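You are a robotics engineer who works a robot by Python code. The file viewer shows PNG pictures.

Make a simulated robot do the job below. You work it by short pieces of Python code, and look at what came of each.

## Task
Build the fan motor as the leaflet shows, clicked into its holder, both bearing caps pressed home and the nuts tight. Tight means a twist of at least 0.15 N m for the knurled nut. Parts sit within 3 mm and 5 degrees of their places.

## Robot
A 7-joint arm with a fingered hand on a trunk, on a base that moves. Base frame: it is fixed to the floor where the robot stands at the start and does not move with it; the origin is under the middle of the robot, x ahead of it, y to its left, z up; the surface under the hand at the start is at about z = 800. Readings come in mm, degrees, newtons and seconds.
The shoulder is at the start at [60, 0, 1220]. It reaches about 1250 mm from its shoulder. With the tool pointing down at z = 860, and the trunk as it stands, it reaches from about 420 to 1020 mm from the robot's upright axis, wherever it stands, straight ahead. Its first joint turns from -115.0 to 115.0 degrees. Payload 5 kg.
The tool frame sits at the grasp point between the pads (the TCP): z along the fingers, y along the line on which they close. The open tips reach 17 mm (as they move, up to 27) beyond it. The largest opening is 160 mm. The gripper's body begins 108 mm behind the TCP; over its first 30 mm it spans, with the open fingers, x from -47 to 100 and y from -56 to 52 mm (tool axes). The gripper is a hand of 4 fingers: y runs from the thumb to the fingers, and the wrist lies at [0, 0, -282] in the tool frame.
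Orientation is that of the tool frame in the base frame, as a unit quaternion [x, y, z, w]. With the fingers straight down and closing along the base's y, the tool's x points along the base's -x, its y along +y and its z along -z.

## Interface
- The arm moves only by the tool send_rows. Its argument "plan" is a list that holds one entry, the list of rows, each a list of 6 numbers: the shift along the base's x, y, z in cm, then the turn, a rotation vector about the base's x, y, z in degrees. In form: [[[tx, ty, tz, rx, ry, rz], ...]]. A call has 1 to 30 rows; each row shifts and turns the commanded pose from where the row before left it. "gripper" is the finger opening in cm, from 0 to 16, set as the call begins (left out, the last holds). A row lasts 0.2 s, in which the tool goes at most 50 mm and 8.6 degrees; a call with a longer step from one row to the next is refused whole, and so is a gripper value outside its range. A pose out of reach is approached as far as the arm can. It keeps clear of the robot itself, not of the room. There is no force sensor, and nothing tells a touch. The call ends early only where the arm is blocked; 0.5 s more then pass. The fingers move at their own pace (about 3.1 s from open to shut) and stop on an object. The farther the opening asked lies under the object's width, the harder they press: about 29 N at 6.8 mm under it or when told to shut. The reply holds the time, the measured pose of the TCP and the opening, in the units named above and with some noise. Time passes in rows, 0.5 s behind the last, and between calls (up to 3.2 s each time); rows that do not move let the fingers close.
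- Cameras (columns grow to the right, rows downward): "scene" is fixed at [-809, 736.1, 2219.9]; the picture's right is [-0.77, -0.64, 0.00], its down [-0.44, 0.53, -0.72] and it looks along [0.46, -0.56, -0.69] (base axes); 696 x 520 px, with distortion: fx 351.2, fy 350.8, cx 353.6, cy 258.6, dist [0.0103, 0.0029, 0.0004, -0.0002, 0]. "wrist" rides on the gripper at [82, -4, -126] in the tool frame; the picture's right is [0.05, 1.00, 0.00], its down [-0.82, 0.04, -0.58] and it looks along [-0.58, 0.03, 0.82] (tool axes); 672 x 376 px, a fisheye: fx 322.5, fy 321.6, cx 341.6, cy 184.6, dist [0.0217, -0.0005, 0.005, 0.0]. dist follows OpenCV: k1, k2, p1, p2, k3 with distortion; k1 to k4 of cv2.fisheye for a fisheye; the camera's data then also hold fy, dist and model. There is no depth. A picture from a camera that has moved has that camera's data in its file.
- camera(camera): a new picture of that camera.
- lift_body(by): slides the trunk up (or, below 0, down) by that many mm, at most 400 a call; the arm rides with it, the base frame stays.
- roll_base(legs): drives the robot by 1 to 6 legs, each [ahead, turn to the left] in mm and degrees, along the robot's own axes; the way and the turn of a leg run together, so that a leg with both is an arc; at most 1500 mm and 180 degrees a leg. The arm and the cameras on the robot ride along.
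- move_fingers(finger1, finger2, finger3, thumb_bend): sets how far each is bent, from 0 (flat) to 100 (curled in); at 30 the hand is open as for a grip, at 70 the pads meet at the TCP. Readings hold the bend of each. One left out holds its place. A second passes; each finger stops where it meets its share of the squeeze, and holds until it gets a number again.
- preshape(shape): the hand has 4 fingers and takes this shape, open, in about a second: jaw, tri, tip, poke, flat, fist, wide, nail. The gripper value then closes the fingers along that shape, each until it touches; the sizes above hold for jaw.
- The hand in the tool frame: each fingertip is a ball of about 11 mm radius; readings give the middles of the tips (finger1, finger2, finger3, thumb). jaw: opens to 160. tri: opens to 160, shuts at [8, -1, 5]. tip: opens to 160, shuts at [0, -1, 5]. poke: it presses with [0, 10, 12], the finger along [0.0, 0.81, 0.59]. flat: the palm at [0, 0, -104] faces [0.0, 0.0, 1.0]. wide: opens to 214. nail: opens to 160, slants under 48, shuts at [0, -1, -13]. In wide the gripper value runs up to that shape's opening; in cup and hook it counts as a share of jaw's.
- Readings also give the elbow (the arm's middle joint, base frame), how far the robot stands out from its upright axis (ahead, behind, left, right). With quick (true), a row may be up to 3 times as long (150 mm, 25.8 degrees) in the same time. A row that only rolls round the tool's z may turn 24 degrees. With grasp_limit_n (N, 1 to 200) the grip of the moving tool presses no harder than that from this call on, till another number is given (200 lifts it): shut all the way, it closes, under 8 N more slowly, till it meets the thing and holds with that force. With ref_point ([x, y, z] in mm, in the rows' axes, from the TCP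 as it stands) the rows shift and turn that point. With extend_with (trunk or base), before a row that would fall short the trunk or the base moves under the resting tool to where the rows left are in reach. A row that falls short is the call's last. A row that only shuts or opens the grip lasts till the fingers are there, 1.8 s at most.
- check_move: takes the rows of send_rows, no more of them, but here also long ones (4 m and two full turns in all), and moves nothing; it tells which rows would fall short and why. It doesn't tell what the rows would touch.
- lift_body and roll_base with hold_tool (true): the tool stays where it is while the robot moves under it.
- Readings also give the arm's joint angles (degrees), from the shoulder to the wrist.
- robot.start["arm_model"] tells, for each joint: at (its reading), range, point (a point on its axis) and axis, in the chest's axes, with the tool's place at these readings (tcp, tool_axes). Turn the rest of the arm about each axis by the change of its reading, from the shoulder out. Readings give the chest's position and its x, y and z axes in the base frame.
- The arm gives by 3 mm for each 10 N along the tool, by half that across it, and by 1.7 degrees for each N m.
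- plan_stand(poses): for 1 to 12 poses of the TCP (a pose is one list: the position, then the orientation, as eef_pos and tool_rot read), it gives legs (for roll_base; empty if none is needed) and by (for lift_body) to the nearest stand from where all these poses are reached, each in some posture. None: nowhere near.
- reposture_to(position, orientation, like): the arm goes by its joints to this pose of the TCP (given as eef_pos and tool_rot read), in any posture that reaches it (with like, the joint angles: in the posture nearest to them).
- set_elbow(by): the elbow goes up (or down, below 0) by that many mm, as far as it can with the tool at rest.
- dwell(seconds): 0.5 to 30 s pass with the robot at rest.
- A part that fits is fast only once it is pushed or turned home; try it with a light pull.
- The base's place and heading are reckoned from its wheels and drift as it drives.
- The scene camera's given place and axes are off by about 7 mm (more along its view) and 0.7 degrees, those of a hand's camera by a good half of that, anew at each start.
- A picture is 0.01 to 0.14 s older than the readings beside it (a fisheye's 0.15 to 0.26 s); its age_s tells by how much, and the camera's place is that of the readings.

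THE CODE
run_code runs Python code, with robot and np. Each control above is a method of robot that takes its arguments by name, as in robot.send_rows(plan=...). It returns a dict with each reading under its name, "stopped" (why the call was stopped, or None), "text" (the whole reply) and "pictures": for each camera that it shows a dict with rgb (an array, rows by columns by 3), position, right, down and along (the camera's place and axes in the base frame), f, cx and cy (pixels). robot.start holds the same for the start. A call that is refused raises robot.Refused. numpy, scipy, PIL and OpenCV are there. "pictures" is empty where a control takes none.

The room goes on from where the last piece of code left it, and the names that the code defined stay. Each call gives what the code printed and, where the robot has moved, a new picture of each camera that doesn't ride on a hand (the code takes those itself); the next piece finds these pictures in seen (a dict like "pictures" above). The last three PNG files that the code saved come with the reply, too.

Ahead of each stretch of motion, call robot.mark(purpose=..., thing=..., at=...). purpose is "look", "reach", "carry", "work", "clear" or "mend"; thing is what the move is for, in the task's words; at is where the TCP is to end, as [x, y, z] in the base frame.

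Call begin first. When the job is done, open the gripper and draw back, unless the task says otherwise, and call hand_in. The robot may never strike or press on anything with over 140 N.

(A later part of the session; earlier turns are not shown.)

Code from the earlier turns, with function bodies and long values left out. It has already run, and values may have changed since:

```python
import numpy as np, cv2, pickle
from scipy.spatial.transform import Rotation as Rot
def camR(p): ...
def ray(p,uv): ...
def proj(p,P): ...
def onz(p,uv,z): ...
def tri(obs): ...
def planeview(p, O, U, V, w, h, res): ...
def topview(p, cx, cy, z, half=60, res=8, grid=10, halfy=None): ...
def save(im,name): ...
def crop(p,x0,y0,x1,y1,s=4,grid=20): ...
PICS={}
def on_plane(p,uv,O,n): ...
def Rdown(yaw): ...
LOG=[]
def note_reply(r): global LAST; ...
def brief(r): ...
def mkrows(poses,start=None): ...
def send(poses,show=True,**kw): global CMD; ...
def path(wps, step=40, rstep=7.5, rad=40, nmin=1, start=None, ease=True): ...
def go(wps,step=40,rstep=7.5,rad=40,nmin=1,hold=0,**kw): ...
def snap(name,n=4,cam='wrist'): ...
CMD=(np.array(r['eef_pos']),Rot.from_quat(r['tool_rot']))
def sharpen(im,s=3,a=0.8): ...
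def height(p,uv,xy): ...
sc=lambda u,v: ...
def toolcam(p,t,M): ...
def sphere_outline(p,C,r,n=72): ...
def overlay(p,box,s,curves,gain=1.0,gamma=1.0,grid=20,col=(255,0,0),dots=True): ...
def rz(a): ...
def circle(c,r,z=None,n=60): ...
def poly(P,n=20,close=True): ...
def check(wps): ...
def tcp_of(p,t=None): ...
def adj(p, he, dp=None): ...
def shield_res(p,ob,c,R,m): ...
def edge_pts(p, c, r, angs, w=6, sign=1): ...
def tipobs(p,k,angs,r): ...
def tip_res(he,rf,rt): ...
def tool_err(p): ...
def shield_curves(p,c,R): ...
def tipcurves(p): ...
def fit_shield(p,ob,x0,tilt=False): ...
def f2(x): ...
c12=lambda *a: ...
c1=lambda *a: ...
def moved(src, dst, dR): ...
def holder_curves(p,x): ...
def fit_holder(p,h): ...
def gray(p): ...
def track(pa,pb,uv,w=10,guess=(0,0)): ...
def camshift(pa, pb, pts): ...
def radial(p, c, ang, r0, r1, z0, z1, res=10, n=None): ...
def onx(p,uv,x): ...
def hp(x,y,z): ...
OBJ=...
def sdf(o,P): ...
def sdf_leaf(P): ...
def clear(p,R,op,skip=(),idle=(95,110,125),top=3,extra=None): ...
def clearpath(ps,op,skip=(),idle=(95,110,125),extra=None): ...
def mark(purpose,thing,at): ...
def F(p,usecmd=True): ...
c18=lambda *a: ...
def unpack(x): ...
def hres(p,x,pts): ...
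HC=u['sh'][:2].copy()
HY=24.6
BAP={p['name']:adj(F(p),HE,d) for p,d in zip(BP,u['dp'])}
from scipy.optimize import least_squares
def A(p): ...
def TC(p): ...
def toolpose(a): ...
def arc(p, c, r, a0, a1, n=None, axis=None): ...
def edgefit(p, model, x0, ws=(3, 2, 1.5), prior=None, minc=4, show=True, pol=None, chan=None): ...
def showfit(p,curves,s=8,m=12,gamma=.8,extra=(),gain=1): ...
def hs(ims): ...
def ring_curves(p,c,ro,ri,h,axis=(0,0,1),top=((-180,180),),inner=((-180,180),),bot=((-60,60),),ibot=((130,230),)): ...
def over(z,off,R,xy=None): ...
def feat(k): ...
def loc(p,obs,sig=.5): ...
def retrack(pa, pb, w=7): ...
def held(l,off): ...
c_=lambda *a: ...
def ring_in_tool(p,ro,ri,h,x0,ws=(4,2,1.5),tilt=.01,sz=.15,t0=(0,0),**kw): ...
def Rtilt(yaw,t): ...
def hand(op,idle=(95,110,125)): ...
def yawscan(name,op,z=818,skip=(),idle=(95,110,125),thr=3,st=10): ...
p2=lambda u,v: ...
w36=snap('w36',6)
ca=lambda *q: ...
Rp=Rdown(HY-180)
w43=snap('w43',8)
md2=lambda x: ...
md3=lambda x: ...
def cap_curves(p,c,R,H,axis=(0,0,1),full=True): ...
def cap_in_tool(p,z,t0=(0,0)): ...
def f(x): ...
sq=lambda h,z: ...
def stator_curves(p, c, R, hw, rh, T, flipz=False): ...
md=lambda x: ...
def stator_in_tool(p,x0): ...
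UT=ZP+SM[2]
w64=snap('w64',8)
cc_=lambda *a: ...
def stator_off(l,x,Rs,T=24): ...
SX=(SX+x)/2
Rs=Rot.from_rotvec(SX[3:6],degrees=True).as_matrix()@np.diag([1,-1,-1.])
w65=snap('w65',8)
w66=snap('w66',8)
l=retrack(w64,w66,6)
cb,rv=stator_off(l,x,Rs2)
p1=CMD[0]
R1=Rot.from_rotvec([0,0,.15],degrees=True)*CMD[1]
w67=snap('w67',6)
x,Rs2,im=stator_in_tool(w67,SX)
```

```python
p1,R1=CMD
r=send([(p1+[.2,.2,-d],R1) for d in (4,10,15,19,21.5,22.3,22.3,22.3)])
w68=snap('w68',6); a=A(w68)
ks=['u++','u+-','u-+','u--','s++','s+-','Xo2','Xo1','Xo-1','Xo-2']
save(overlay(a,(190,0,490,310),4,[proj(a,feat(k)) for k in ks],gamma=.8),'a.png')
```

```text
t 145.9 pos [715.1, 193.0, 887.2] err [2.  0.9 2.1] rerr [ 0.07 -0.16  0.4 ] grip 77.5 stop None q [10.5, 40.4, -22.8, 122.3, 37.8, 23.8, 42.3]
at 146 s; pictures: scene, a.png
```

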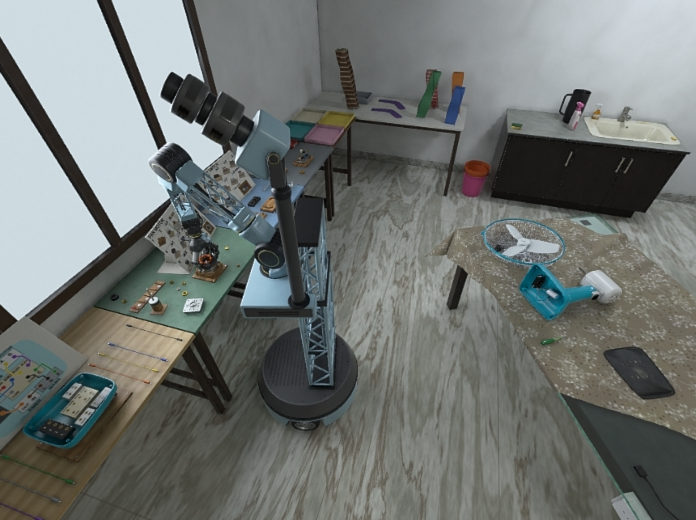

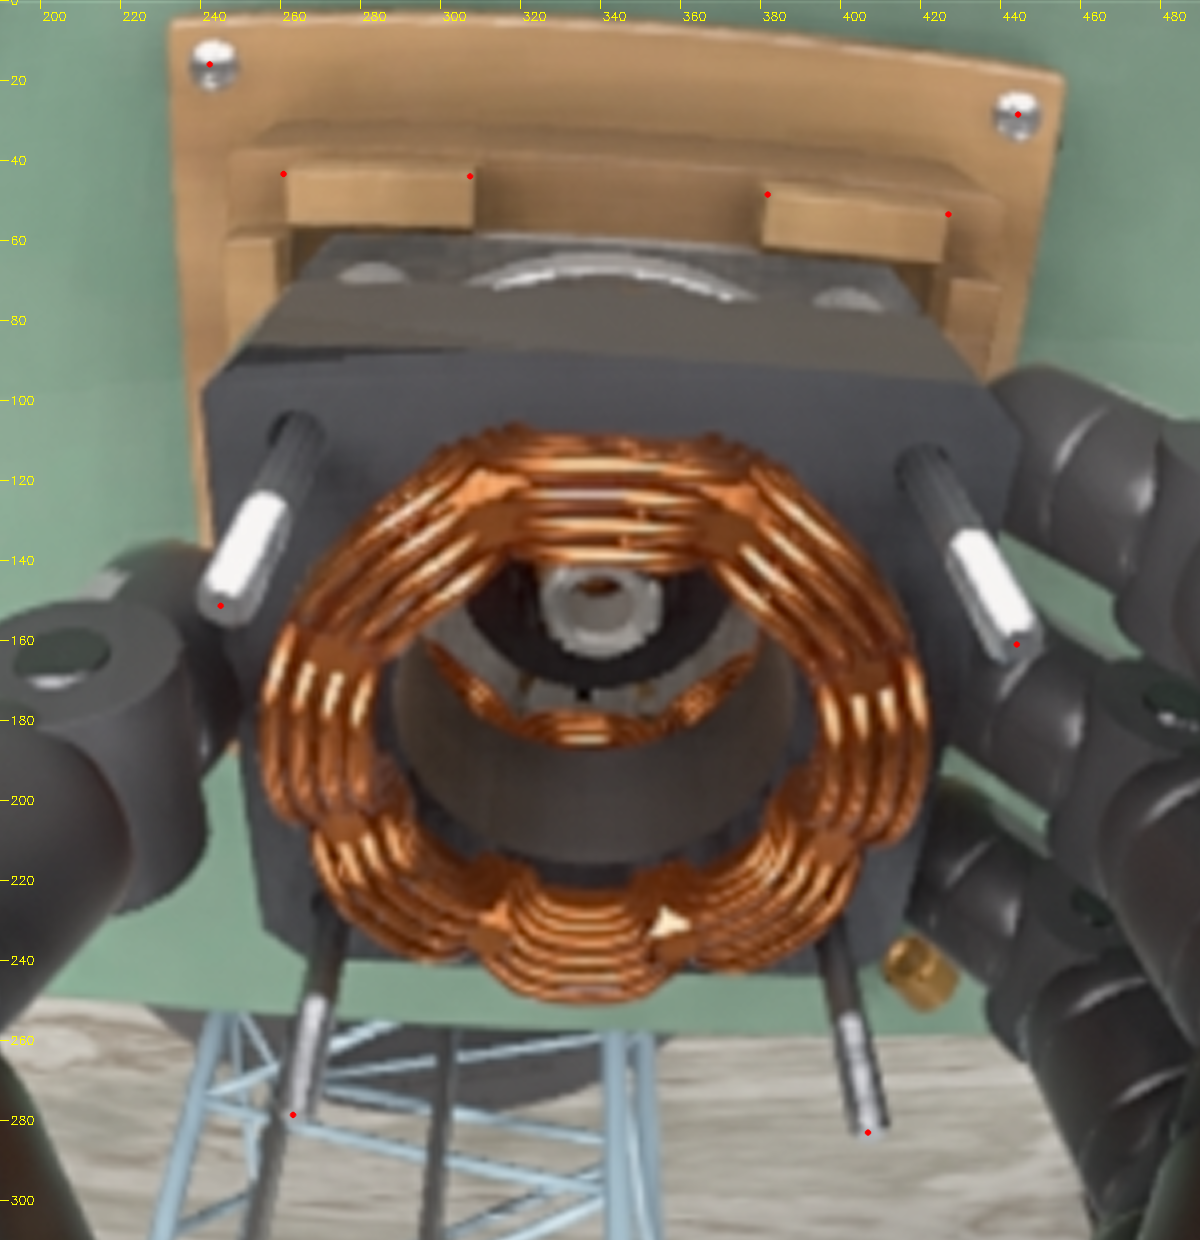

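```python
p1,R1=CMD
mark('clear','stator',p1+[0,0,85])
ps=[(p1+[0,0,1.5],R1)]*3+path([(p1+[0,0,50],None),(p1+[-5,25,90],Rp)],step=30,rad=20,start=(p1+[0,0,1.5],R1))
r=send(ps,gripper=10.4)
w69=snap('w69',4)
r=robot.preshape(shape='nail'); note_reply(r); SHAPE='nail'
OBJ['stator']=(*HC,42,42,HY,800,893); OBJ['coil']=(*HC,36,800,905)
X,res=tri([(A(w36),[243,313]),(A(w43),[17,293]),(BAP['w1'],[638.7,149.5])]); print(X,res)
G=np.array([X[0],X[1],985])
mark('reach','rotor',[X[0],X[1],935])
ps=path([(G+[10,-60,12],None),(G,None)],step=26,rad=50); print(len(ps))
r=send(ps+[ps[-1]]*2,gripper=2.8); print(r['fingertips'])
w70=snap('w70',8); a=A(w70)
save(overlay(a,(0,0,672,376),2,[proj(a,circle(X,22))],gamma=.8,grid=40),'a.png')
save(overlay(a,(290,40,390,180),8,[],gamma=.8,grid=10),'b.png')
```

```text
t 147.9 pos [705.9, 217.7, 974.1] err [-2.2  0.6 -1. ] rerr [ 0.02 -0.11  0.47] grip 101.4 stop None q [1.0, 32.4, -31.3, 122.3, 30.6, 32.9, 51.3]
[673.82681447 512.02952799 877.26196801] [array([-0.7,  2.1]), array([ 2.4, -1.5]), array([-0.2,  1. ])]
13
t 152.1 pos [673.9, 514.4, 983.2] err [ 0.1  2.4 -1.8] rerr [-0.09 -0.14  0.47] grip 27.7 stop None q [-24.2, 40.3, -32.2, 105.6, 30.3, 42.9, 81.3]
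[[29.7, 124.3, -15.6], [-0.6, 23.9, -12.3], [-30.2, 124.1, -15.6], [0.4, -26.9, -14.5]]
at 152 s; pictures: scene, a.png, b.png
```

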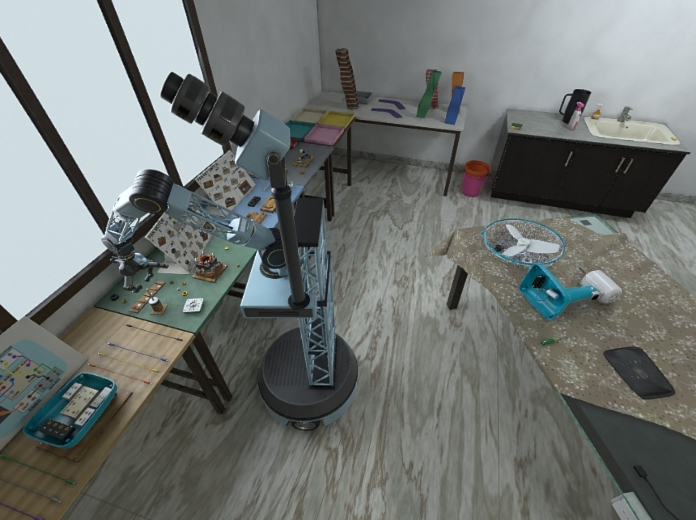

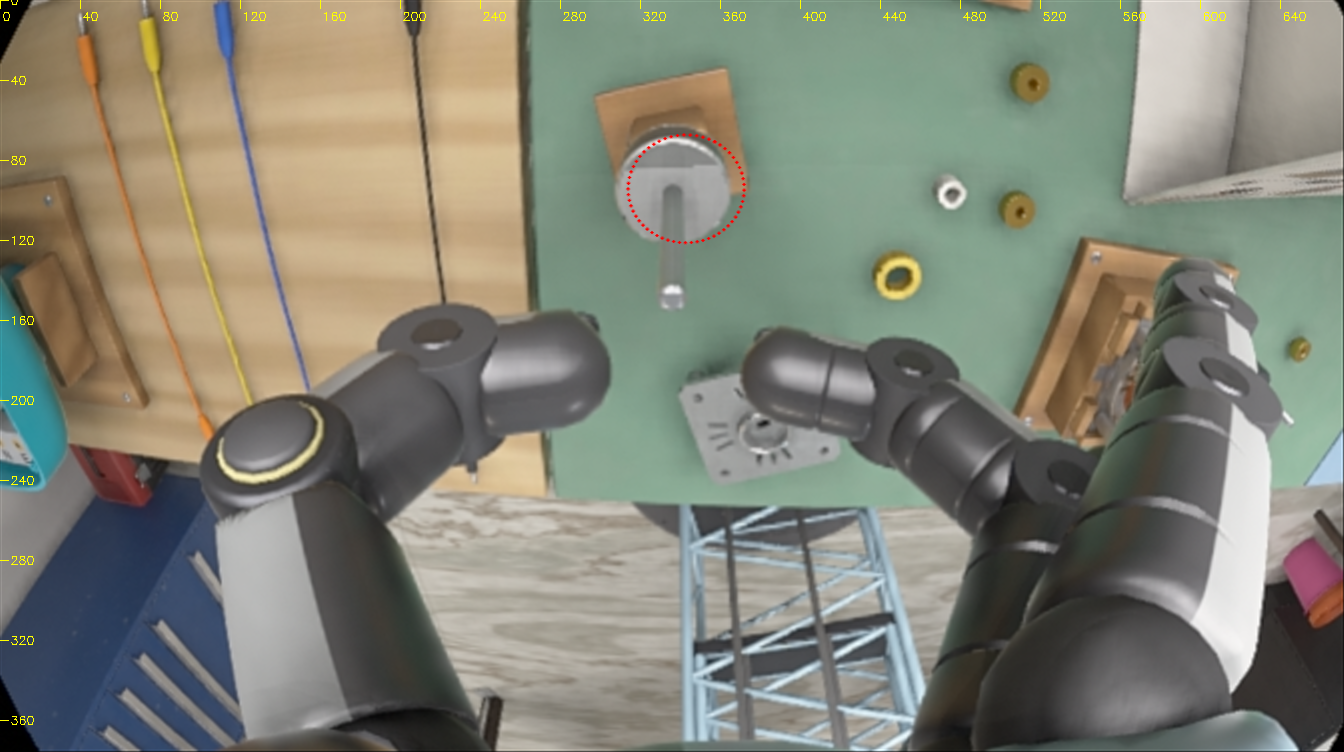

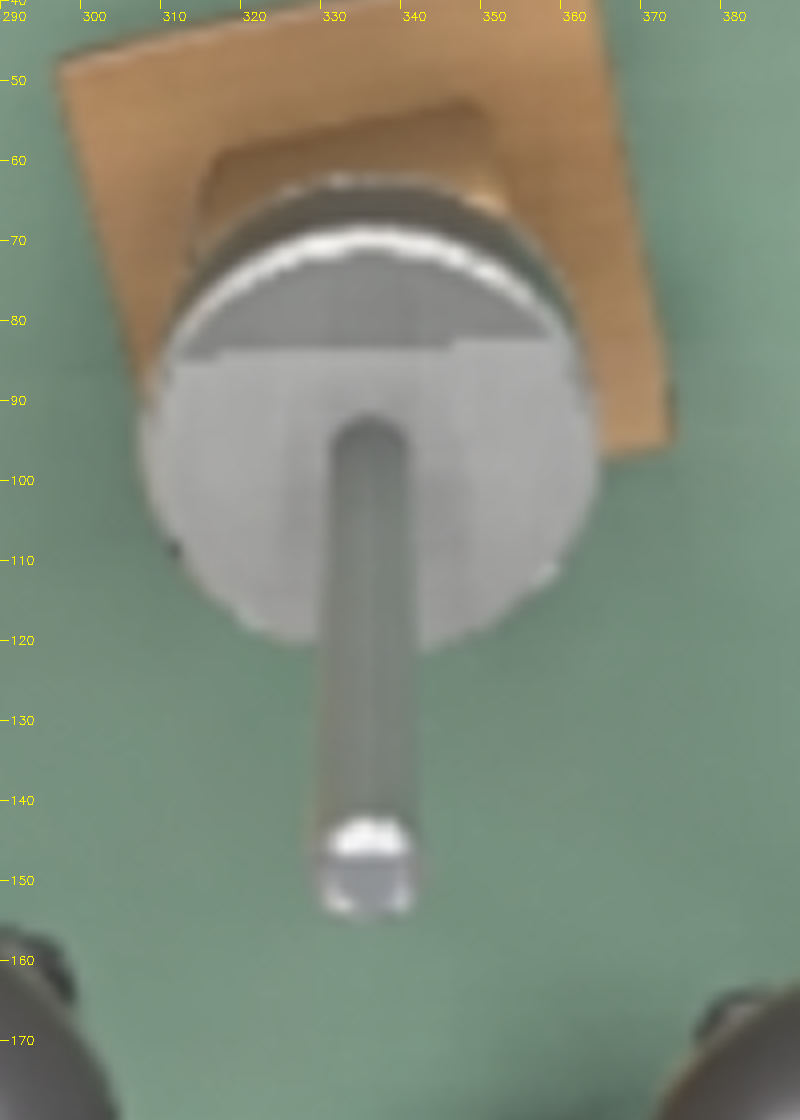

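```python
X,res=tri([(a,[336.2,95.4]),(A(w36),[243,313]),(A(w43),[17,293]),(BAP['w1'],[638.7,149.5])]); print(X,res)
md=lambda x:[arc(a,[x[0],x[1],X[2]],x[2],70,160),arc(a,[x[0],x[1],X[2]],x[2],-160,-95),arc(a,[x[0],x[1],X[2]-x[3]],x[2],-50,50)]
xr=edgefit(a,md,[X[0],X[1],21.7,26],ws=(4,2,1.2))
print(height(a,[335.8,150.3],xr[:2]))
a43=A(w43); a36=A(w36)
cs=lambda p:[proj(p,circle([xr[0],xr[1],z],xr[2])) for z in (X[2],X[2]-xr[3])]
save(hs([overlay(a36,(200,210,315,376),5,cs(a36),gamma=.8),overlay(a43,(0,180,110,340),5,cs(a43),gamma=.8)]),'a.png')
```

```text
[672.74931239 514.52282247 876.29400185] [array([ 3.1, -1.1]), array([-2.7,  2. ]), array([ 3.5, -1. ]), array([0.6, 0.2])]
fit [670.6  515.9   21.9   15.32] sd [0.24 0.14 0.15 1.7 ] used 41/41 rms 0.36
[670.70298868 515.68988376 960.57258734]
at 152 s; pictures: a.png
```

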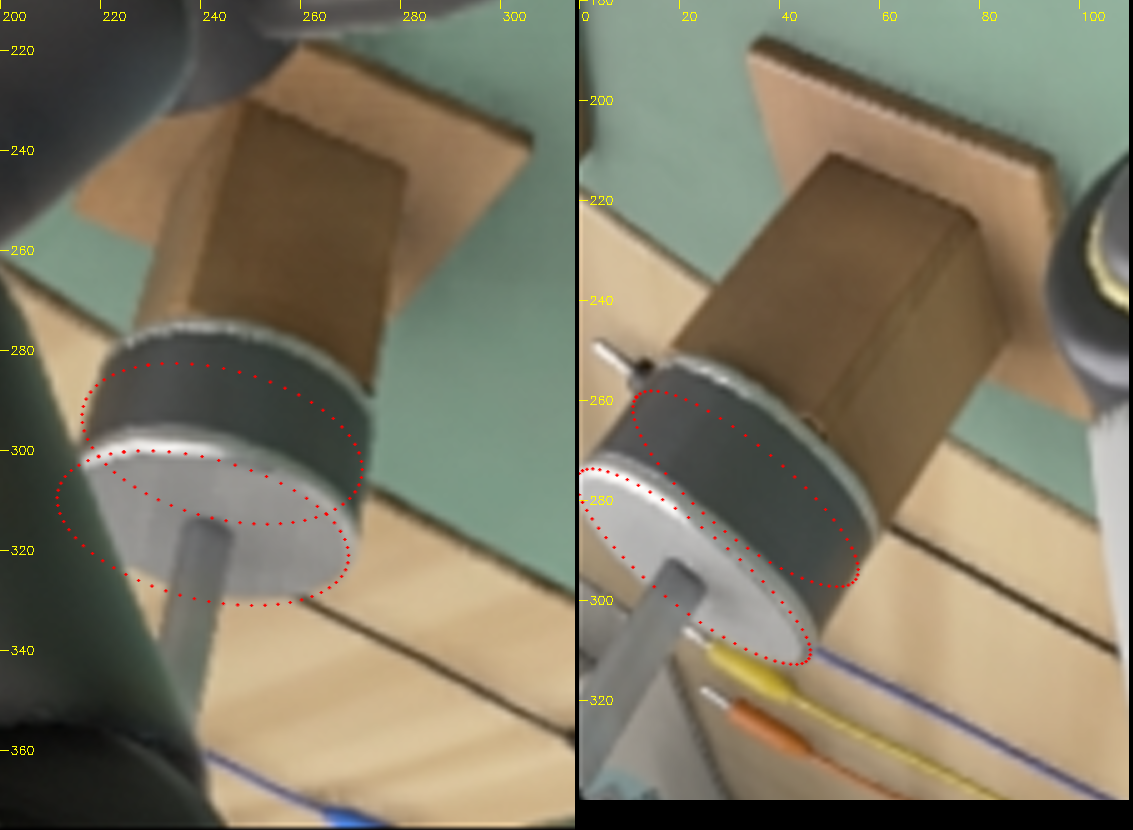

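```python
import glob
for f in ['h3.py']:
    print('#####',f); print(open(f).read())
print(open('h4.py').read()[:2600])
import inspect
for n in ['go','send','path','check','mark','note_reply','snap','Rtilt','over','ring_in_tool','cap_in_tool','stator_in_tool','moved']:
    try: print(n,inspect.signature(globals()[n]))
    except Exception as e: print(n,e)
print(OBJ)
print(CMD[0],CMD[1].as_quat())
```

```text
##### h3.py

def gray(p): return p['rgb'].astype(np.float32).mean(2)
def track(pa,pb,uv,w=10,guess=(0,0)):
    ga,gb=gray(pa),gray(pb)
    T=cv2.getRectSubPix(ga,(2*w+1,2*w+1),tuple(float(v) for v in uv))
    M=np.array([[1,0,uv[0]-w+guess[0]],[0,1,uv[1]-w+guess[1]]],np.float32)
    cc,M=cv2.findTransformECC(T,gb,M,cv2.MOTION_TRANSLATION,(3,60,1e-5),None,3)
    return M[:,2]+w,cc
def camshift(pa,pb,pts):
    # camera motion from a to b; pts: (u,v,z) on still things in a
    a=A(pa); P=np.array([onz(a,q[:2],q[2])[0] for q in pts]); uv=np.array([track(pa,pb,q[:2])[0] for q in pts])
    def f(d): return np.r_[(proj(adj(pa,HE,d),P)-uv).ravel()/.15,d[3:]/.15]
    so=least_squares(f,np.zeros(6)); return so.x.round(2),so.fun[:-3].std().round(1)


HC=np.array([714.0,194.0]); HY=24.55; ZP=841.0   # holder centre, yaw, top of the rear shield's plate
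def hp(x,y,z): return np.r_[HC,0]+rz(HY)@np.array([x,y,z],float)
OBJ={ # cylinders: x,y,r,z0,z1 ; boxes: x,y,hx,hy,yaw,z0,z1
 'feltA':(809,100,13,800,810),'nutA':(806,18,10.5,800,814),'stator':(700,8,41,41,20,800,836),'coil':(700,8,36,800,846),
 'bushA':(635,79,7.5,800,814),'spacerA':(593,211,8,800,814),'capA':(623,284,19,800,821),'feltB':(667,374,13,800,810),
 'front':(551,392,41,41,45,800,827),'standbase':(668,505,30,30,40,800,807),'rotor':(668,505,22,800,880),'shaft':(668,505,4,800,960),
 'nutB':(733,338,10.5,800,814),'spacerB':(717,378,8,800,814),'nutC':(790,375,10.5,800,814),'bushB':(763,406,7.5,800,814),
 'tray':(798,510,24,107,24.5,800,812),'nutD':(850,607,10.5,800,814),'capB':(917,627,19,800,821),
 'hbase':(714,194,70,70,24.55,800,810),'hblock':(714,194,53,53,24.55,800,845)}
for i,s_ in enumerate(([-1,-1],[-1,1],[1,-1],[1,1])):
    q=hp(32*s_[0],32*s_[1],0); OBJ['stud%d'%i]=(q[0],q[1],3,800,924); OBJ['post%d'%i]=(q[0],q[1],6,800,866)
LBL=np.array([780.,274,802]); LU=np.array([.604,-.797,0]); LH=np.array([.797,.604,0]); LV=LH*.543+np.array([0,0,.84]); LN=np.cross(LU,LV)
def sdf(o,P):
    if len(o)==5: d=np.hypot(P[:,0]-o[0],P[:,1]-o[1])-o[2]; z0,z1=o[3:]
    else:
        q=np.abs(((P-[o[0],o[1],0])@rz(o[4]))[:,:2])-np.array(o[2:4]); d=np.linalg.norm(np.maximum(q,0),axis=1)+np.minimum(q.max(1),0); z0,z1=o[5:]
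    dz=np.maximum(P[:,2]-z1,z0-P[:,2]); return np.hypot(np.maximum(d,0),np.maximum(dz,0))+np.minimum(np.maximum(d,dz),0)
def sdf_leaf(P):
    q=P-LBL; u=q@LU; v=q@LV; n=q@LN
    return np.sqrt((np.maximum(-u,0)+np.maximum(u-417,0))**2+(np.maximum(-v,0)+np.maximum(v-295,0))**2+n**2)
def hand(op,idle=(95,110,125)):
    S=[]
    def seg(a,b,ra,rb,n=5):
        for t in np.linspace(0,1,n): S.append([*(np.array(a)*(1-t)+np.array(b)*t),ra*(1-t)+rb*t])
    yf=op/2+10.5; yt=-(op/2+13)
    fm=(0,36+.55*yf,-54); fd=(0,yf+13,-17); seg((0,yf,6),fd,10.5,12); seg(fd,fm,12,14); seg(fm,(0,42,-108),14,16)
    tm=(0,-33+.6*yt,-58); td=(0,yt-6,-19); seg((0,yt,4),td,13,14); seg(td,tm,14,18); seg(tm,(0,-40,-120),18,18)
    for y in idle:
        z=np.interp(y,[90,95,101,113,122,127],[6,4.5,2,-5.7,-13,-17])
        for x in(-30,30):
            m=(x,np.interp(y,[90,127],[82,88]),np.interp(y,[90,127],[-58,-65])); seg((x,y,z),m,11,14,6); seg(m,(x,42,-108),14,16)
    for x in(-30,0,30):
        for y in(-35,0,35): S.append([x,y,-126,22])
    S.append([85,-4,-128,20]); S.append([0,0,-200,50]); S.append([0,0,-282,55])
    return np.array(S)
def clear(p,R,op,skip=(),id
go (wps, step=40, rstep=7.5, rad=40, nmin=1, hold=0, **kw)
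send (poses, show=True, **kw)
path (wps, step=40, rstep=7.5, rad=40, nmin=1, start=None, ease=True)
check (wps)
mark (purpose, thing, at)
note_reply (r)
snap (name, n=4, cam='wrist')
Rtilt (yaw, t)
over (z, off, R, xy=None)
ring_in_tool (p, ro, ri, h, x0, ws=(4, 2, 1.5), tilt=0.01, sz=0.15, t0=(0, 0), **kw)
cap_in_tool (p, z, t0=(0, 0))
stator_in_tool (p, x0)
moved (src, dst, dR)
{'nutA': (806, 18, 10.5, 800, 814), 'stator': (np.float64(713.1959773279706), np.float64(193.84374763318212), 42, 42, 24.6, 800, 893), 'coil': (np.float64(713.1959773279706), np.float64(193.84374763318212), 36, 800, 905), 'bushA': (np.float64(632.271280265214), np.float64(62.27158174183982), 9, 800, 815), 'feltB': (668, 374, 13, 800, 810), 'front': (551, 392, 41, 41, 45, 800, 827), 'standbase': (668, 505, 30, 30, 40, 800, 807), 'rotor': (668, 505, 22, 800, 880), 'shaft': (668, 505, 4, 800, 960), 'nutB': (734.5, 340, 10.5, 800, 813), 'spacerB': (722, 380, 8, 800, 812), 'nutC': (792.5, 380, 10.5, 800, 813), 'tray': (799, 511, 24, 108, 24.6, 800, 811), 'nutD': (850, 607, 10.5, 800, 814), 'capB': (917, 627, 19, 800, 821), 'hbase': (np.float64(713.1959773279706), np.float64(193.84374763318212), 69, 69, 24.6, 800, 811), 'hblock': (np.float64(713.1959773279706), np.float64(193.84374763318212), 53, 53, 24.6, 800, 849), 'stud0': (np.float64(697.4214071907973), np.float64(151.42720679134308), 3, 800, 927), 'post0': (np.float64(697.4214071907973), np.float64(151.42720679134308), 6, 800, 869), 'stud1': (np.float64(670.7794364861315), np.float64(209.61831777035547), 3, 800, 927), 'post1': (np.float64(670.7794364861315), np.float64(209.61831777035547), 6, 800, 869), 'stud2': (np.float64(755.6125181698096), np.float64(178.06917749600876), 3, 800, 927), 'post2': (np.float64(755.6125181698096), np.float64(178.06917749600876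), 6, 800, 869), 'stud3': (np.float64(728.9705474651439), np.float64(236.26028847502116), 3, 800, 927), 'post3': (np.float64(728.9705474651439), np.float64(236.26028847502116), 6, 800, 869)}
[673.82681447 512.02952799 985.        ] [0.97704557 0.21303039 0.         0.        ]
at 152 s; pictures: none, as the robot has not moved
```

```python
p=PICS['w70']; save(crop(p,0,0,672,376,2,50),'a.png')
ps=snap('s71',4,'scene'); save(crop(ps,150,60,560,380,3,50),'b.png')
print(LAST['text'])
print(list(PICS.keys())[:12])
print([f for f in glob.glob('*.png')])
```

```text
t: 152.1
eef_pos: [673.9, 514.4, 983.2]
tool_rot: [0.976, 0.217, 0.001, 0.001]
grip_width: 27.7
shape: nail
bend: [2.0, 68.0, 2.0, 53.0]
fingertips: [[29.7, 124.3, -15.6], [-0.6, 23.9, -12.3], [-30.2, 124.1, -15.6], [0.4, -26.9, -14.5]]
joint angles: [-24.2, 40.3, -32.2, 105.6, 30.3, 42.9, 81.3]
elbow: [351.3, 397.9, 1579.1]
joints allow a turn about the tool's z of: [120.0, -330.0]
trunk travel left (down, up): [-575.0, 415.0]
robot x, y, heading: [139.4, 44.9, 40.5]
stands out: [815.0, 310.0, 350.0, 350.0]
chest position: [139.2, 49.1, 1220.7]
chest axes: [[0.7554, 0.6553, -0.0001], [-0.6553, 0.7554, -0.0002], [0.0, 0.0002, 1.0]]
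['w0', 's0', 'w1', 'w2', 'w3', 'w4', 'w5', 's5', 'w6', 'w7', 'w8', 'w9']
['s0.png', 'a.png', 'c.png', 'w0.png', 'b.png']
at 152 s; pictures: a.png, b.png
```

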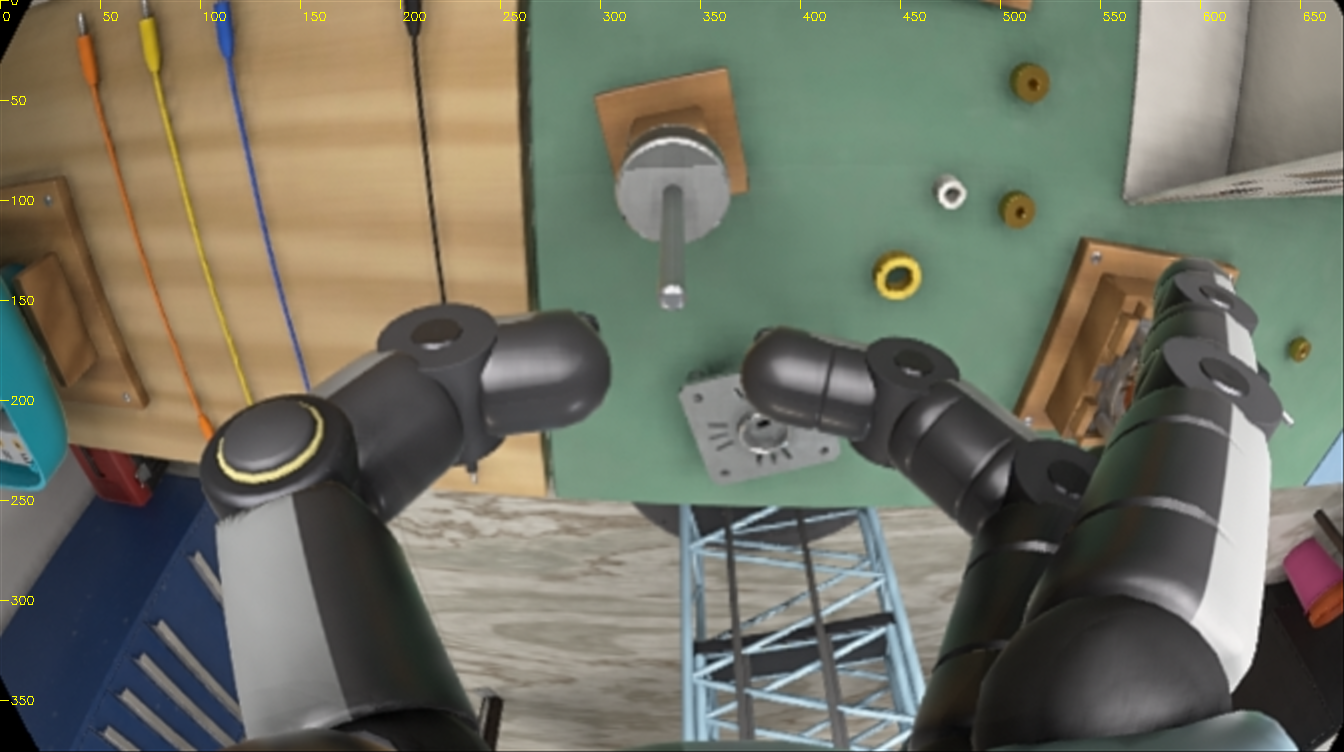

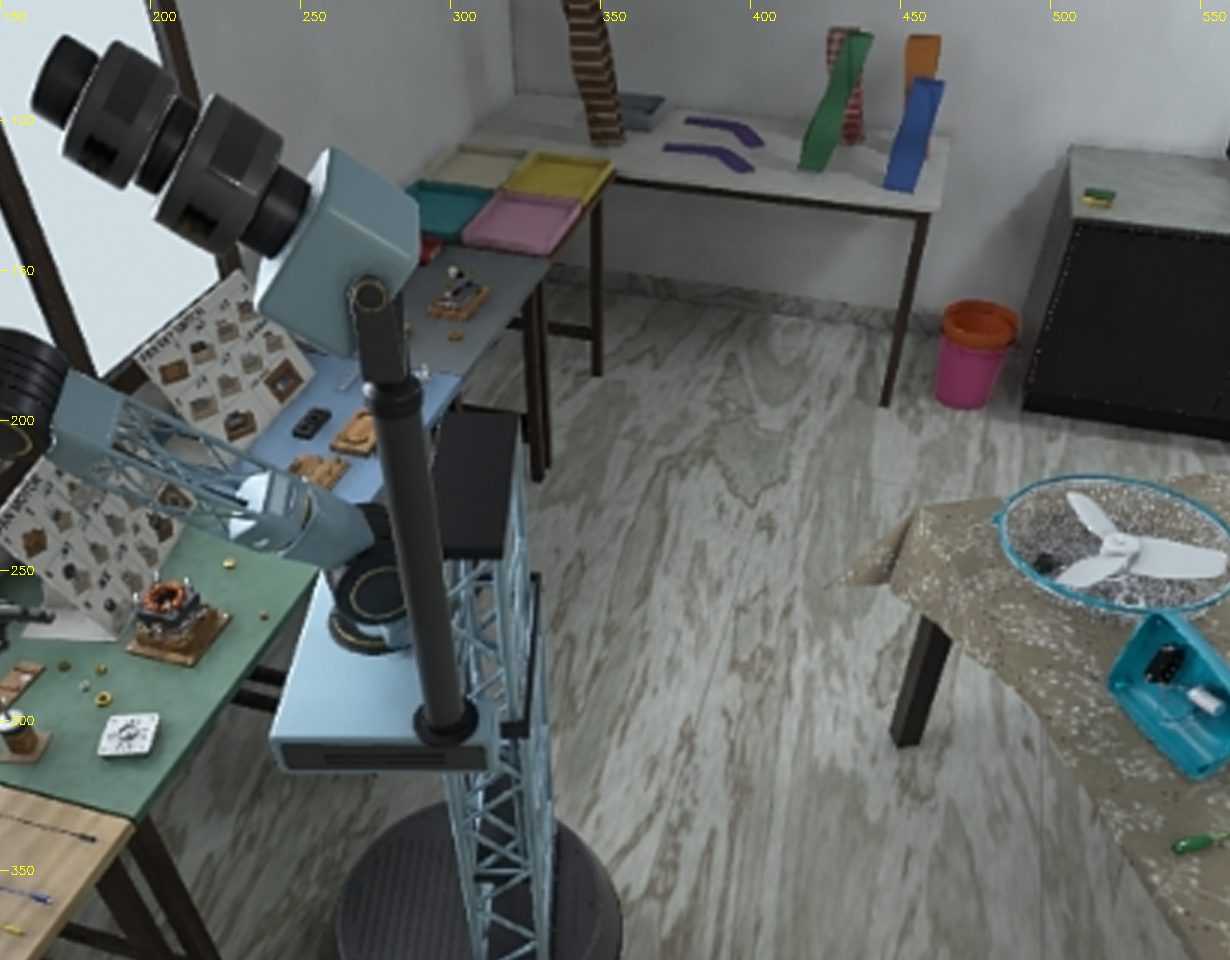

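```python
for L in LOG:
    if L.get('shape')=='nail' and L['grip_width']<36: print(L['t'],L['grip_width'],L['bend'],L['fingertips'][1],L['fingertips'][3])
a=A(PICS['w70']); e,Rt=toolpose(a); print(e,Rt.as_quat())
print(Rt.inv().apply(np.array([670.6,515.9,960])-e), Rt.inv().apply(np.array([670.6,515.9,876])-e))
```

```text
65.6 28.9 [1.0, 68.0, 2.0, 54.0] [-0.1, 24.0, -12.3] [0.1, -26.0, -13.8]
66.3 28.9 [1.0, 68.0, 2.0, 54.0] [-0.1, 24.0, -12.3] [0.1, -26.0, -13.8]
80.7 25.5 [1.0, 69.0, 2.0, 54.0] [-0.4, 23.4, -11.6] [-0.3, -24.8, -14.7]
82.1 25.5 [1.0, 69.0, 2.0, 54.0] [-0.4, 23.4, -11.6] [-0.3, -24.8, -14.7]
82.7 25.5 [1.0, 69.0, 2.0, 54.0] [-0.4, 23.4, -11.6] [-0.3, -24.8, -14.7]
85.1 5.2 [13.0, 74.0, 19.0, 59.0] [0.0, 11.9, -10.9] [-0.4, -18.2, -12.4]
86.6 5.2 [13.0, 74.0, 22.0, 59.0] [0.0, 11.9, -10.9] [-0.4, -18.2, -12.4]
89.9 5.2 [13.0, 74.0, 22.0, 59.0] [0.0, 11.9, -10.9] [-0.4, -18.2, -12.4]
91.0 5.2 [13.0, 74.0, 22.0, 59.0] [0.0, 11.9, -10.9] [-0.4, -18.2, -12.4]
93.7 21.5 [2.0, 70.0, 3.0, 55.0] [0.0, 22.0, -11.4] [0.7, -23.6, -14.1]
100.5 30.1 [21.0, 68.0, 20.0, 52.0] [0.6, 24.7, -12.3] [0.1, -27.4, -14.3]
101.9 28.0 [27.0, 68.0, 27.0, 53.0] [0.6, 24.7, -12.3] [-0.5, -28.3, -13.4]
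105.0 28.0 [27.0, 68.0, 27.0, 53.0] [0.6, 24.7, -12.3] [-0.5, -28.3, -13.4]
105.9 28.0 [27.0, 68.0, 27.0, 53.0] [0.6, 24.7, -12.3] [-0.5, -28.3, -13.4]
107.2 28.0 [27.0, 68.0, 27.0, 53.0] [0.6, 24.7, -12.3] [-0.5, -28.3, -13.4]
108.3 28.8 [27.0, 68.0, 27.0, 53.0] [0.6, 24.7, -12.3] [-0.8, -28.1, -13.9]
109.2 29.9 [27.0, 69.0, 27.0, 52.0] [-0.2, 25.3, -12.9] [-0.8, -28.1, -13.9]
110.3 26.7 [27.0, 68.0, 27.0, 53.0] [-0.4, 24.2, -10.8] [0.1, -27.3, -13.1]
111.0 25.0 [27.0, 68.0, 27.0, 53.0] [-0.4, 24.2, -10.8] [0.1, -27.3, -13.1]
116.0 24.6 [1.0, 70.0, 2.0, 55.0] [0.1, 22.5, -11.8] [0.5, -24.7, -14.7]
118.0 6.8 [17.0, 73.0, 19.0, 58.0] [-0.2, 13.5, -12.6] [0.5, -17.6, -13.7]
119.4 6.8 [22.0, 73.0, 22.0, 58.0] [-0.2, 13.5, -12.6] [0.5, -17.6, -13.7]
122.6 6.8 [22.0, 73.0, 22.0, 58.0] [-0.2, 13.5, -12.6] [0.5, -17.6, -13.7]
123.5 6.8 [22.0, 73.0, 22.0, 58.0] [-0.2, 13.5, -12.6] [0.5, -17.6, -13.7]
125.0 7.5 [22.0, 73.0, 22.0, 58.0] [-0.2, 13.5, -12.6] [0.5, -17.6, -13.7]
127.8 24.1 [2.0, 70.0, 1.0, 54.0] [-0.3, 21.5, -12.5] [-0.5, -25.7, -13.8]
129.9 24.1 [3.0, 70.0, 1.0, 54.0] [-0.3, 21.5, -12.5] [-0.5, -25.7, -13.8]
152.1 27.7 [2.0, 68.0, 2.0, 53.0] [-0.6, 23.9, -12.3] [0.4, -26.9, -14.5]
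[674.15496873 514.59143796 983.85719387] [0.97618663 0.21692955 0.00047154 0.00101054]
[-2.67767491 -2.74297505 23.84998913] [ -2.71817792  -2.92588836 107.84978021]
at 152 s; pictures: none, as the robot has not moved
```

```python
Rr=Rp*Rot.from_rotvec([-2.6,0,0],degrees=True)
PIN=np.array([0,-1.35,-12.4])
tg=np.array([670.6,515.9,947])-Rr.apply(PIN)-np.array([0.2,1.2,-0.6])
print(tg)
mark('reach','rotor',tg)
r=go([(tg,Rr)],step=20,hold=2,gripper=2.2)
p=snap('w72'); save(crop(p,200,0,500,300,4,20),'a.png')
```

```text
[671.19555894 512.96234858 935.27400497]
t 153.5 pos [671.1, 514.9, 933.5] err [-0.1  1.9 -1.8] rerr [0.22 0.15 0.11] grip 21.1 stop None q [-24.5, 44.9, -31.2, 105.5, 31.3, 39.3, 82.1]
at 153 s; pictures: scene, a.png
```

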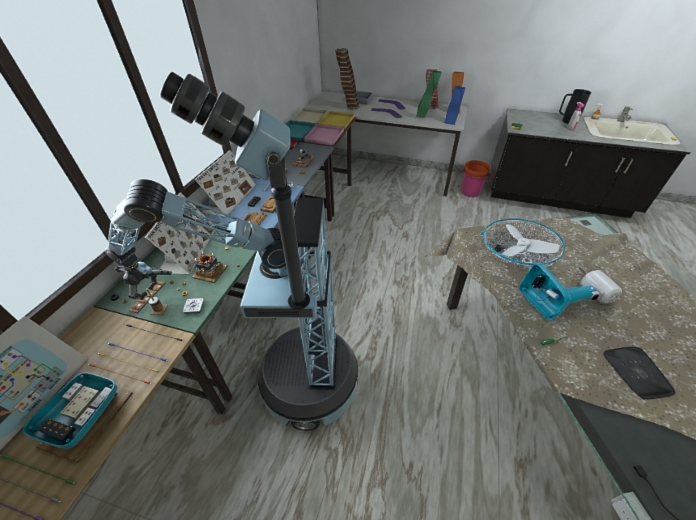

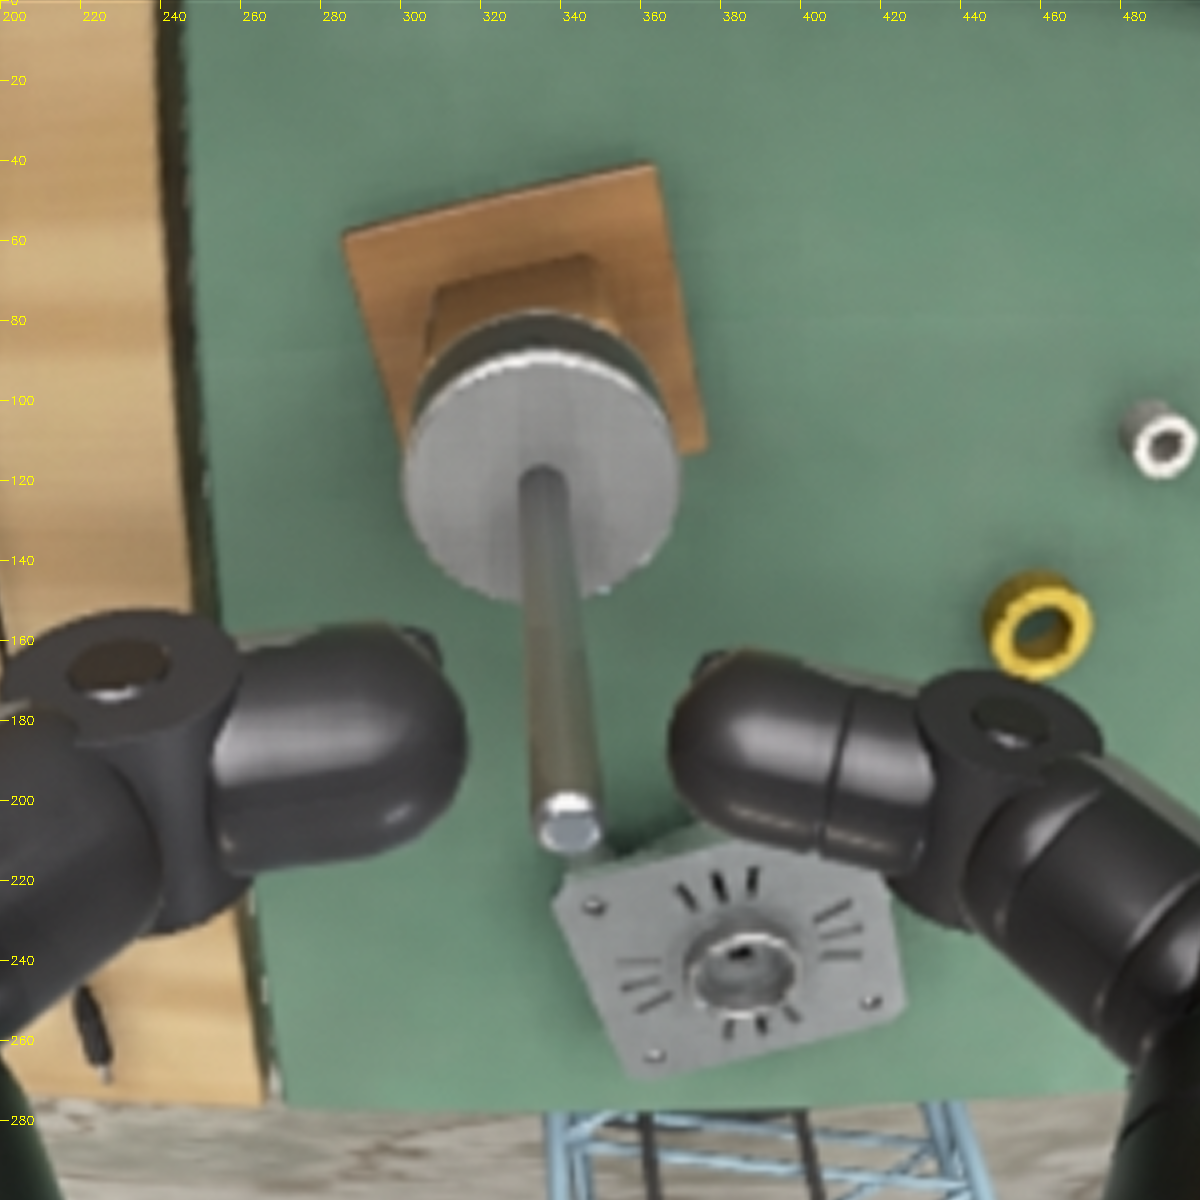

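```python
p0=PICS['w70']; p1=PICS['w72']
save(hs([crop(p0,315,130,360,165,12,5),crop(p1,320,188,365,223,12,5)]),'a.png')
def rotor_curves(p,c,ax,L=84,rc=21.9,hc=22,rs=4.0,core=((60,170),(-170,-60))):
    c=np.array(c,float); ax=np.array(ax,float); ax/=np.linalg.norm(ax)
    out=[arc(p,c,rc,*a,axis=ax) for a in core]+[arc(p,c-ax*hc,rc,-45,45,axis=ax),arc(p,c,rs,-70,70,8,axis=ax)]
    for s_ in(1,-1):
        P=[]
        for t in np.linspace(6,L-28,14):
            q=c+ax*t; v=q-p['position']; n=np.cross(ax,v); n/=np.linalg.norm(n); P.append(q+s_*rs*n)
        out.append(np.array(P))
    return out
a0=A(p0); a1=A(p1)
print(tri([(a0,(336,148.5)),(a1,(342.2,207))]))
print(tri([(a0,(336.5,92.3)),(a1,(335.5,116))]))
```

```text
(array([674.29422061, 517.26243028, 965.4764389 ]), [array([ 0.3, -0.1]), array([-0.4,  0.1])])
(array([676.84467619, 518.80837771, 887.38151381]), [array([ 0.2, -0.1]), array([-0.3,  0.1])])
at 153 s; pictures: a.png
```

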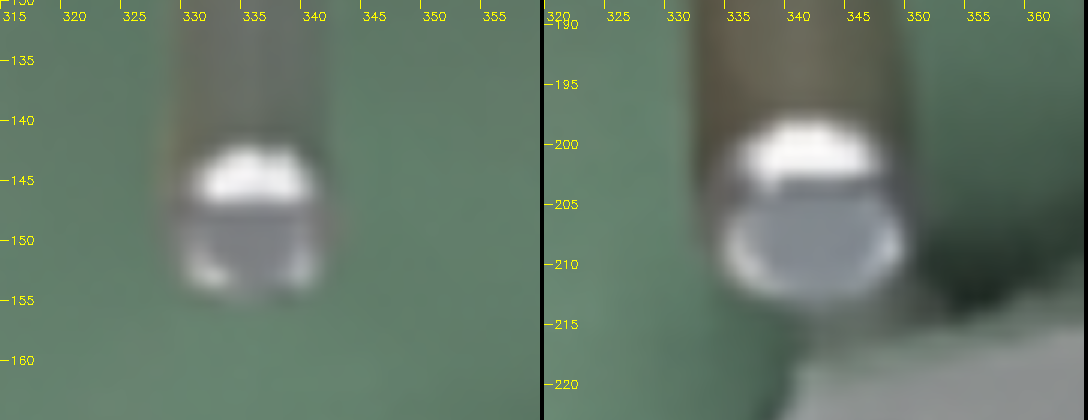

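```python
save(hs([crop(p0,280,20,540,260,3,20),crop(p1,270,20,560,280,3,20)]),'a.png')
pts=[(298.5,48.5,806),(363.5,35,806),(373.5,95,806),(449,138,810),(476,97,811),(509,105,813),(515,42,813),(349.5,199,821),(363.5,236.5,821),(412,225.5,821)]
O=[]
for q in pts:
    P=onz(a0,q[:2],q[2])[0]; g=proj(a1,P)[0]-np.array(q[:2])
    try:
        uv,cc=track(p0,p1,q[:2],5 if q[2]>820 else 8,g); print(q,P.round(1),(uv-q[:2]-g).round(2),round(cc,2)); O.append((q,P,uv,cc))
    except Exception as e: print(q,'fail')
```

```text
(298.5, 48.5, 806) [674.2 558.3 806. ] [0.57 1.4 ] 0.98
(363.5, 35, 806) [713.6 511.  806. ] [0.52 1.56] 0.99
(373.5, 95, 806) fail
(449, 138, 810) [666.3 376.5 810. ] [0.67 0.73] 0.97
(476, 97, 811) [720.  380.7 811. ] [0.39 1.28] 0.88
(509, 105, 813) [734.2 343.  813. ] [0.06 0.61] 0.92
(515, 42, 813) [790.4 382.4 813. ] [-0.04  1.01] 0.89
(349.5, 199, 821) [550.1 436.  821. ] [1.08 1.17] 0.94
(363.5, 236.5, 821) fail
(412, 225.5, 821) [549.2 346.1 821. ] [0.93 0.71] 0.91
at 153 s; pictures: a.png
```

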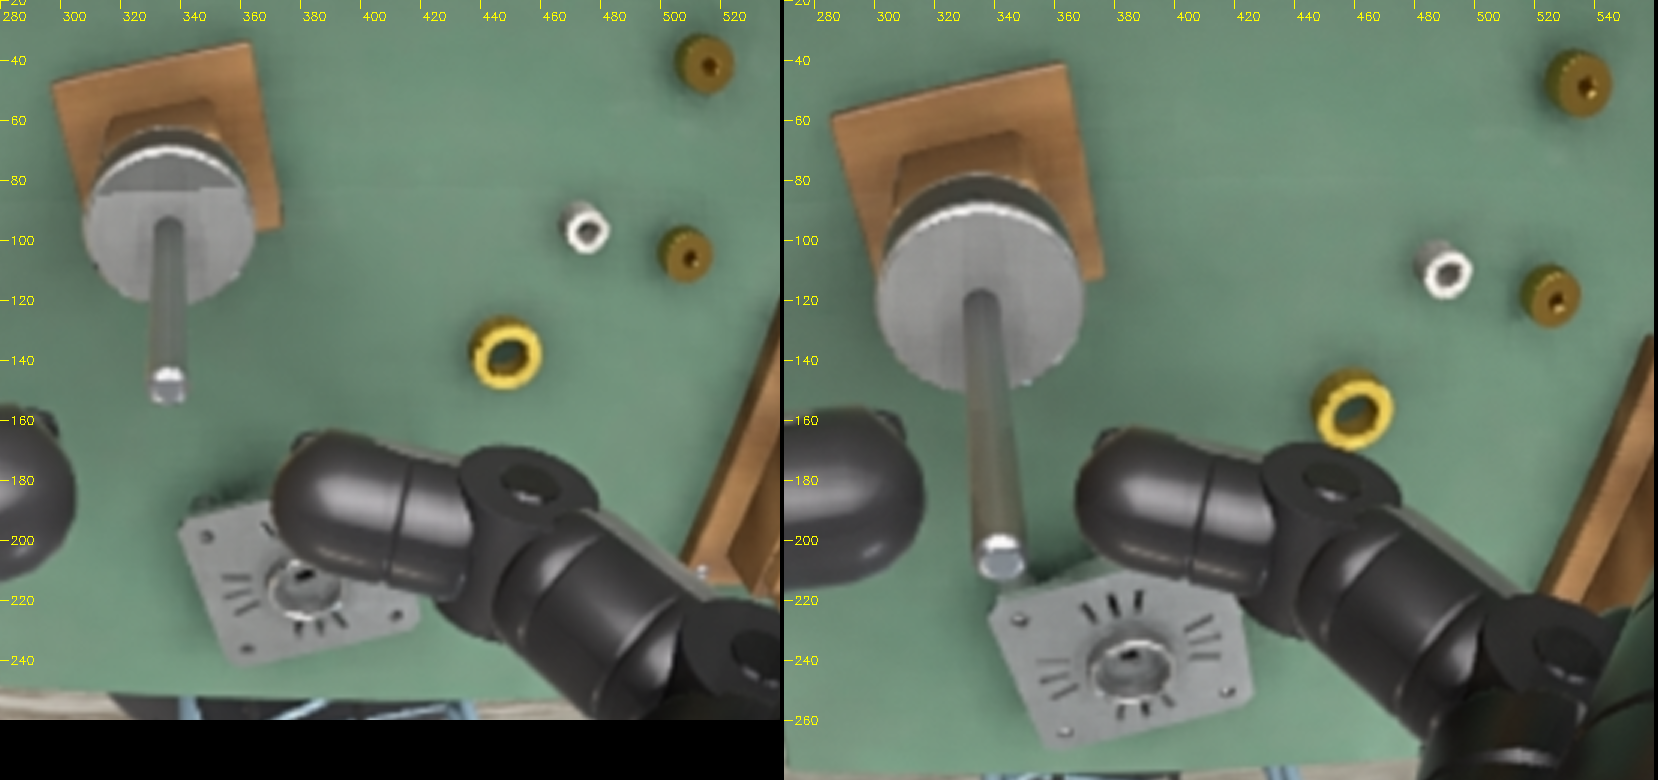

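```python
def mvcam(a,d):
    q=dict(a); e,Rt=toolpose(a); D=Rot.from_rotvec(d[3:],degrees=True).as_matrix()
    q['position']=e+d[:3]+D@(a['position']-e); q['right'],q['down'],q['along']=(D@camR(a)).T; return q
# core circles in each picture (at a nominal height), then joint fit
cs=[]
for a_ in(a0,a1):
    m=lambda x:[arc(a_,[x[0],x[1],876],x[2],*t) for t in((-60,60),(60,160),(-160,-60))]
    x=edgefit(a_,m,[670.6,515.9,21.9],ws=(3,2,1.5)); cs.append((x,[proj(a_,c) for c in m(x)],showfit(a_,m(x),8)))
save(hs([c[2] for c in cs]),'a.png')
Pk=np.array([o[1] for o in O]); Uk=np.array([o[2] for o in O])
def f(x):
    b=mvcam(a1,x[:6]); r=[(proj(b,Pk)-Uk).ravel()/.3,x[:3]/1.2,x[3:6]/.15]
    X,Y,zc,zt,rc=x[6:]
    for a_,c,uv in((a0,cs[0],(335.7,150.5)),(b,cs[1],(342.2,207.8))):
        r.append((proj(a_,[X,Y,zt])[0]-uv)/.3)
        Q=onz(a_,np.vstack(c[1])[::4],zc); r.append((np.hypot(Q[:,0]-X,Q[:,1]-Y)-rc)/.25)
    return np.concatenate(r)
so=least_squares(f,np.r_[np.zeros(6),671,516,876,960,22]); sd=np.sqrt(np.diag(np.linalg.inv(so.jac.T@so.jac)))
print(so.x.round(2),sd.round(2),so.fun.std())
b=mvcam(a1,so.x[:6]); e,Rt=toolpose(b); print(e)
for z in(so.x[9],947,so.x[8]): print(Rt.inv().apply(np.r_[so.x[6:8],z]-e).round(2))
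print(LAST['fingertips'])
```

```text
fit [670.46 515.94  21.88] sd [0.07 0.06 0.05] used 52/52 rms 0.32
fit [669.82 514.68  21.81] sd [0.07 0.07 0.05] used 52/52 rms 0.42
[  0.51   1.29  -0.03  -0.05  -0.16  -0.13 669.91 515.56 874.34 959.23  22.01] [0.19 0.19 0.32 0.08 0.08 0.05 0.77 0.4  2.3  1.47 0.24] 0.4745712415975659
[671.67144489 515.69160247 933.78809502]
[ -1.65   0.48 -25.45]
[ -1.65  -0.05 -13.23]
[-1.68 -3.16 59.36]
[[29.8, 124.6, -15.3], [0.2, 21.8, -11.7], [-30.2, 124.1, -15.6], [-0.3, -24.4, -14.7]]
at 153 s; pictures: a.png
```

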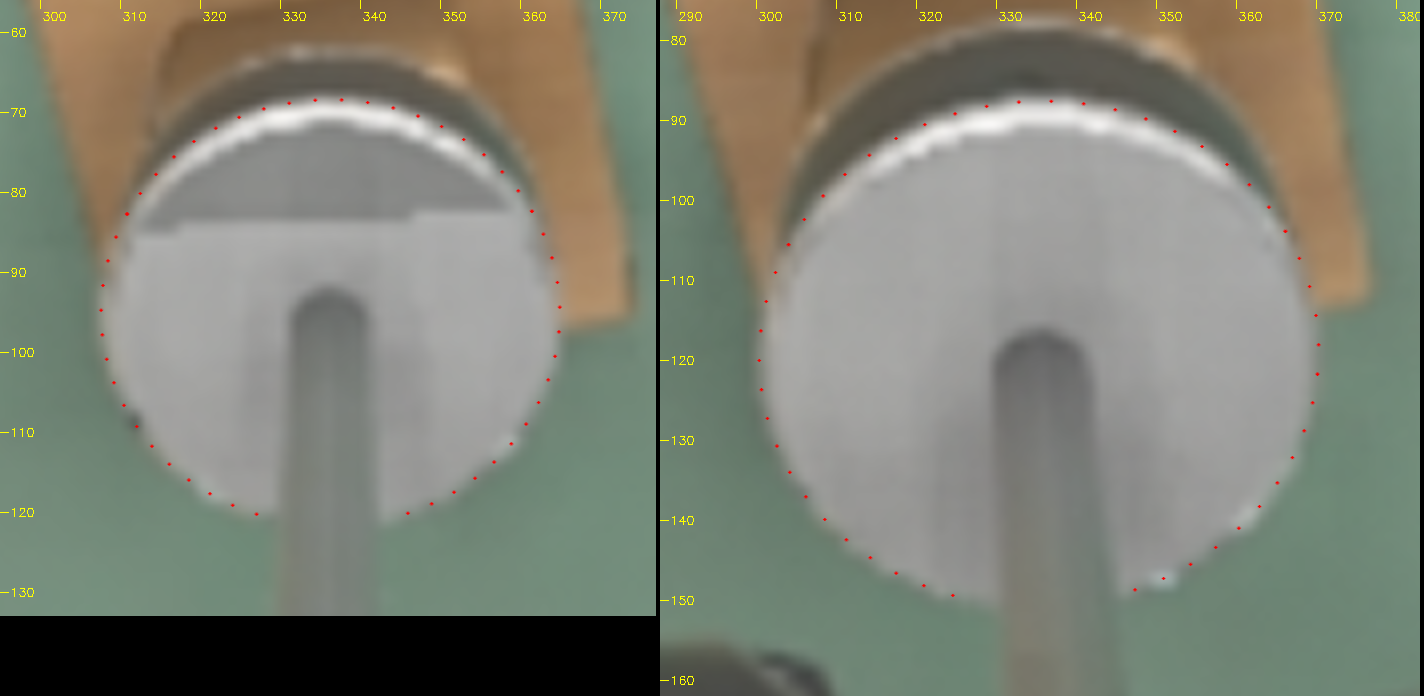

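```python
tg=CMD[0]+Rr.apply([-1.3,0.9,0])
r=send([(tg,Rr)]*2,show=False)
r=send([(tg,Rr)]*5,gripper=0,grasp_limit_n=7)
r=send([(tg,Rr)]*2,gripper=0,grasp_limit_n=18)
print(LAST['fingertips'])
p=snap('w73'); save(crop(p,260,40,420,240,5,20),'a.png')
```

```text
t 156.1 pos [671.2, 513.5, 933.7] err [ 0.8  1.9 -1.6] rerr [0.25 0.04 0.11] grip 3.2 stop None q [-24.5, 44.7, -31.2, 105.7, 31.3, 39.1, 82.0]
t 156.9 pos [671.2, 513.4, 933.3] err [ 0.8  1.8 -2. ] rerr [0.25 0.04 0.11] grip 2.3 stop None q [-24.5, 44.7, -31.2, 105.7, 31.3, 39.1, 82.0]
[[30.1, 97.4, 3.2], [-0.2, 9.6, -11.3], [-30.2, 96.1, 4.5], [0.5, -14.7, -14.9]]
at 157 s; pictures: scene, a.png
```

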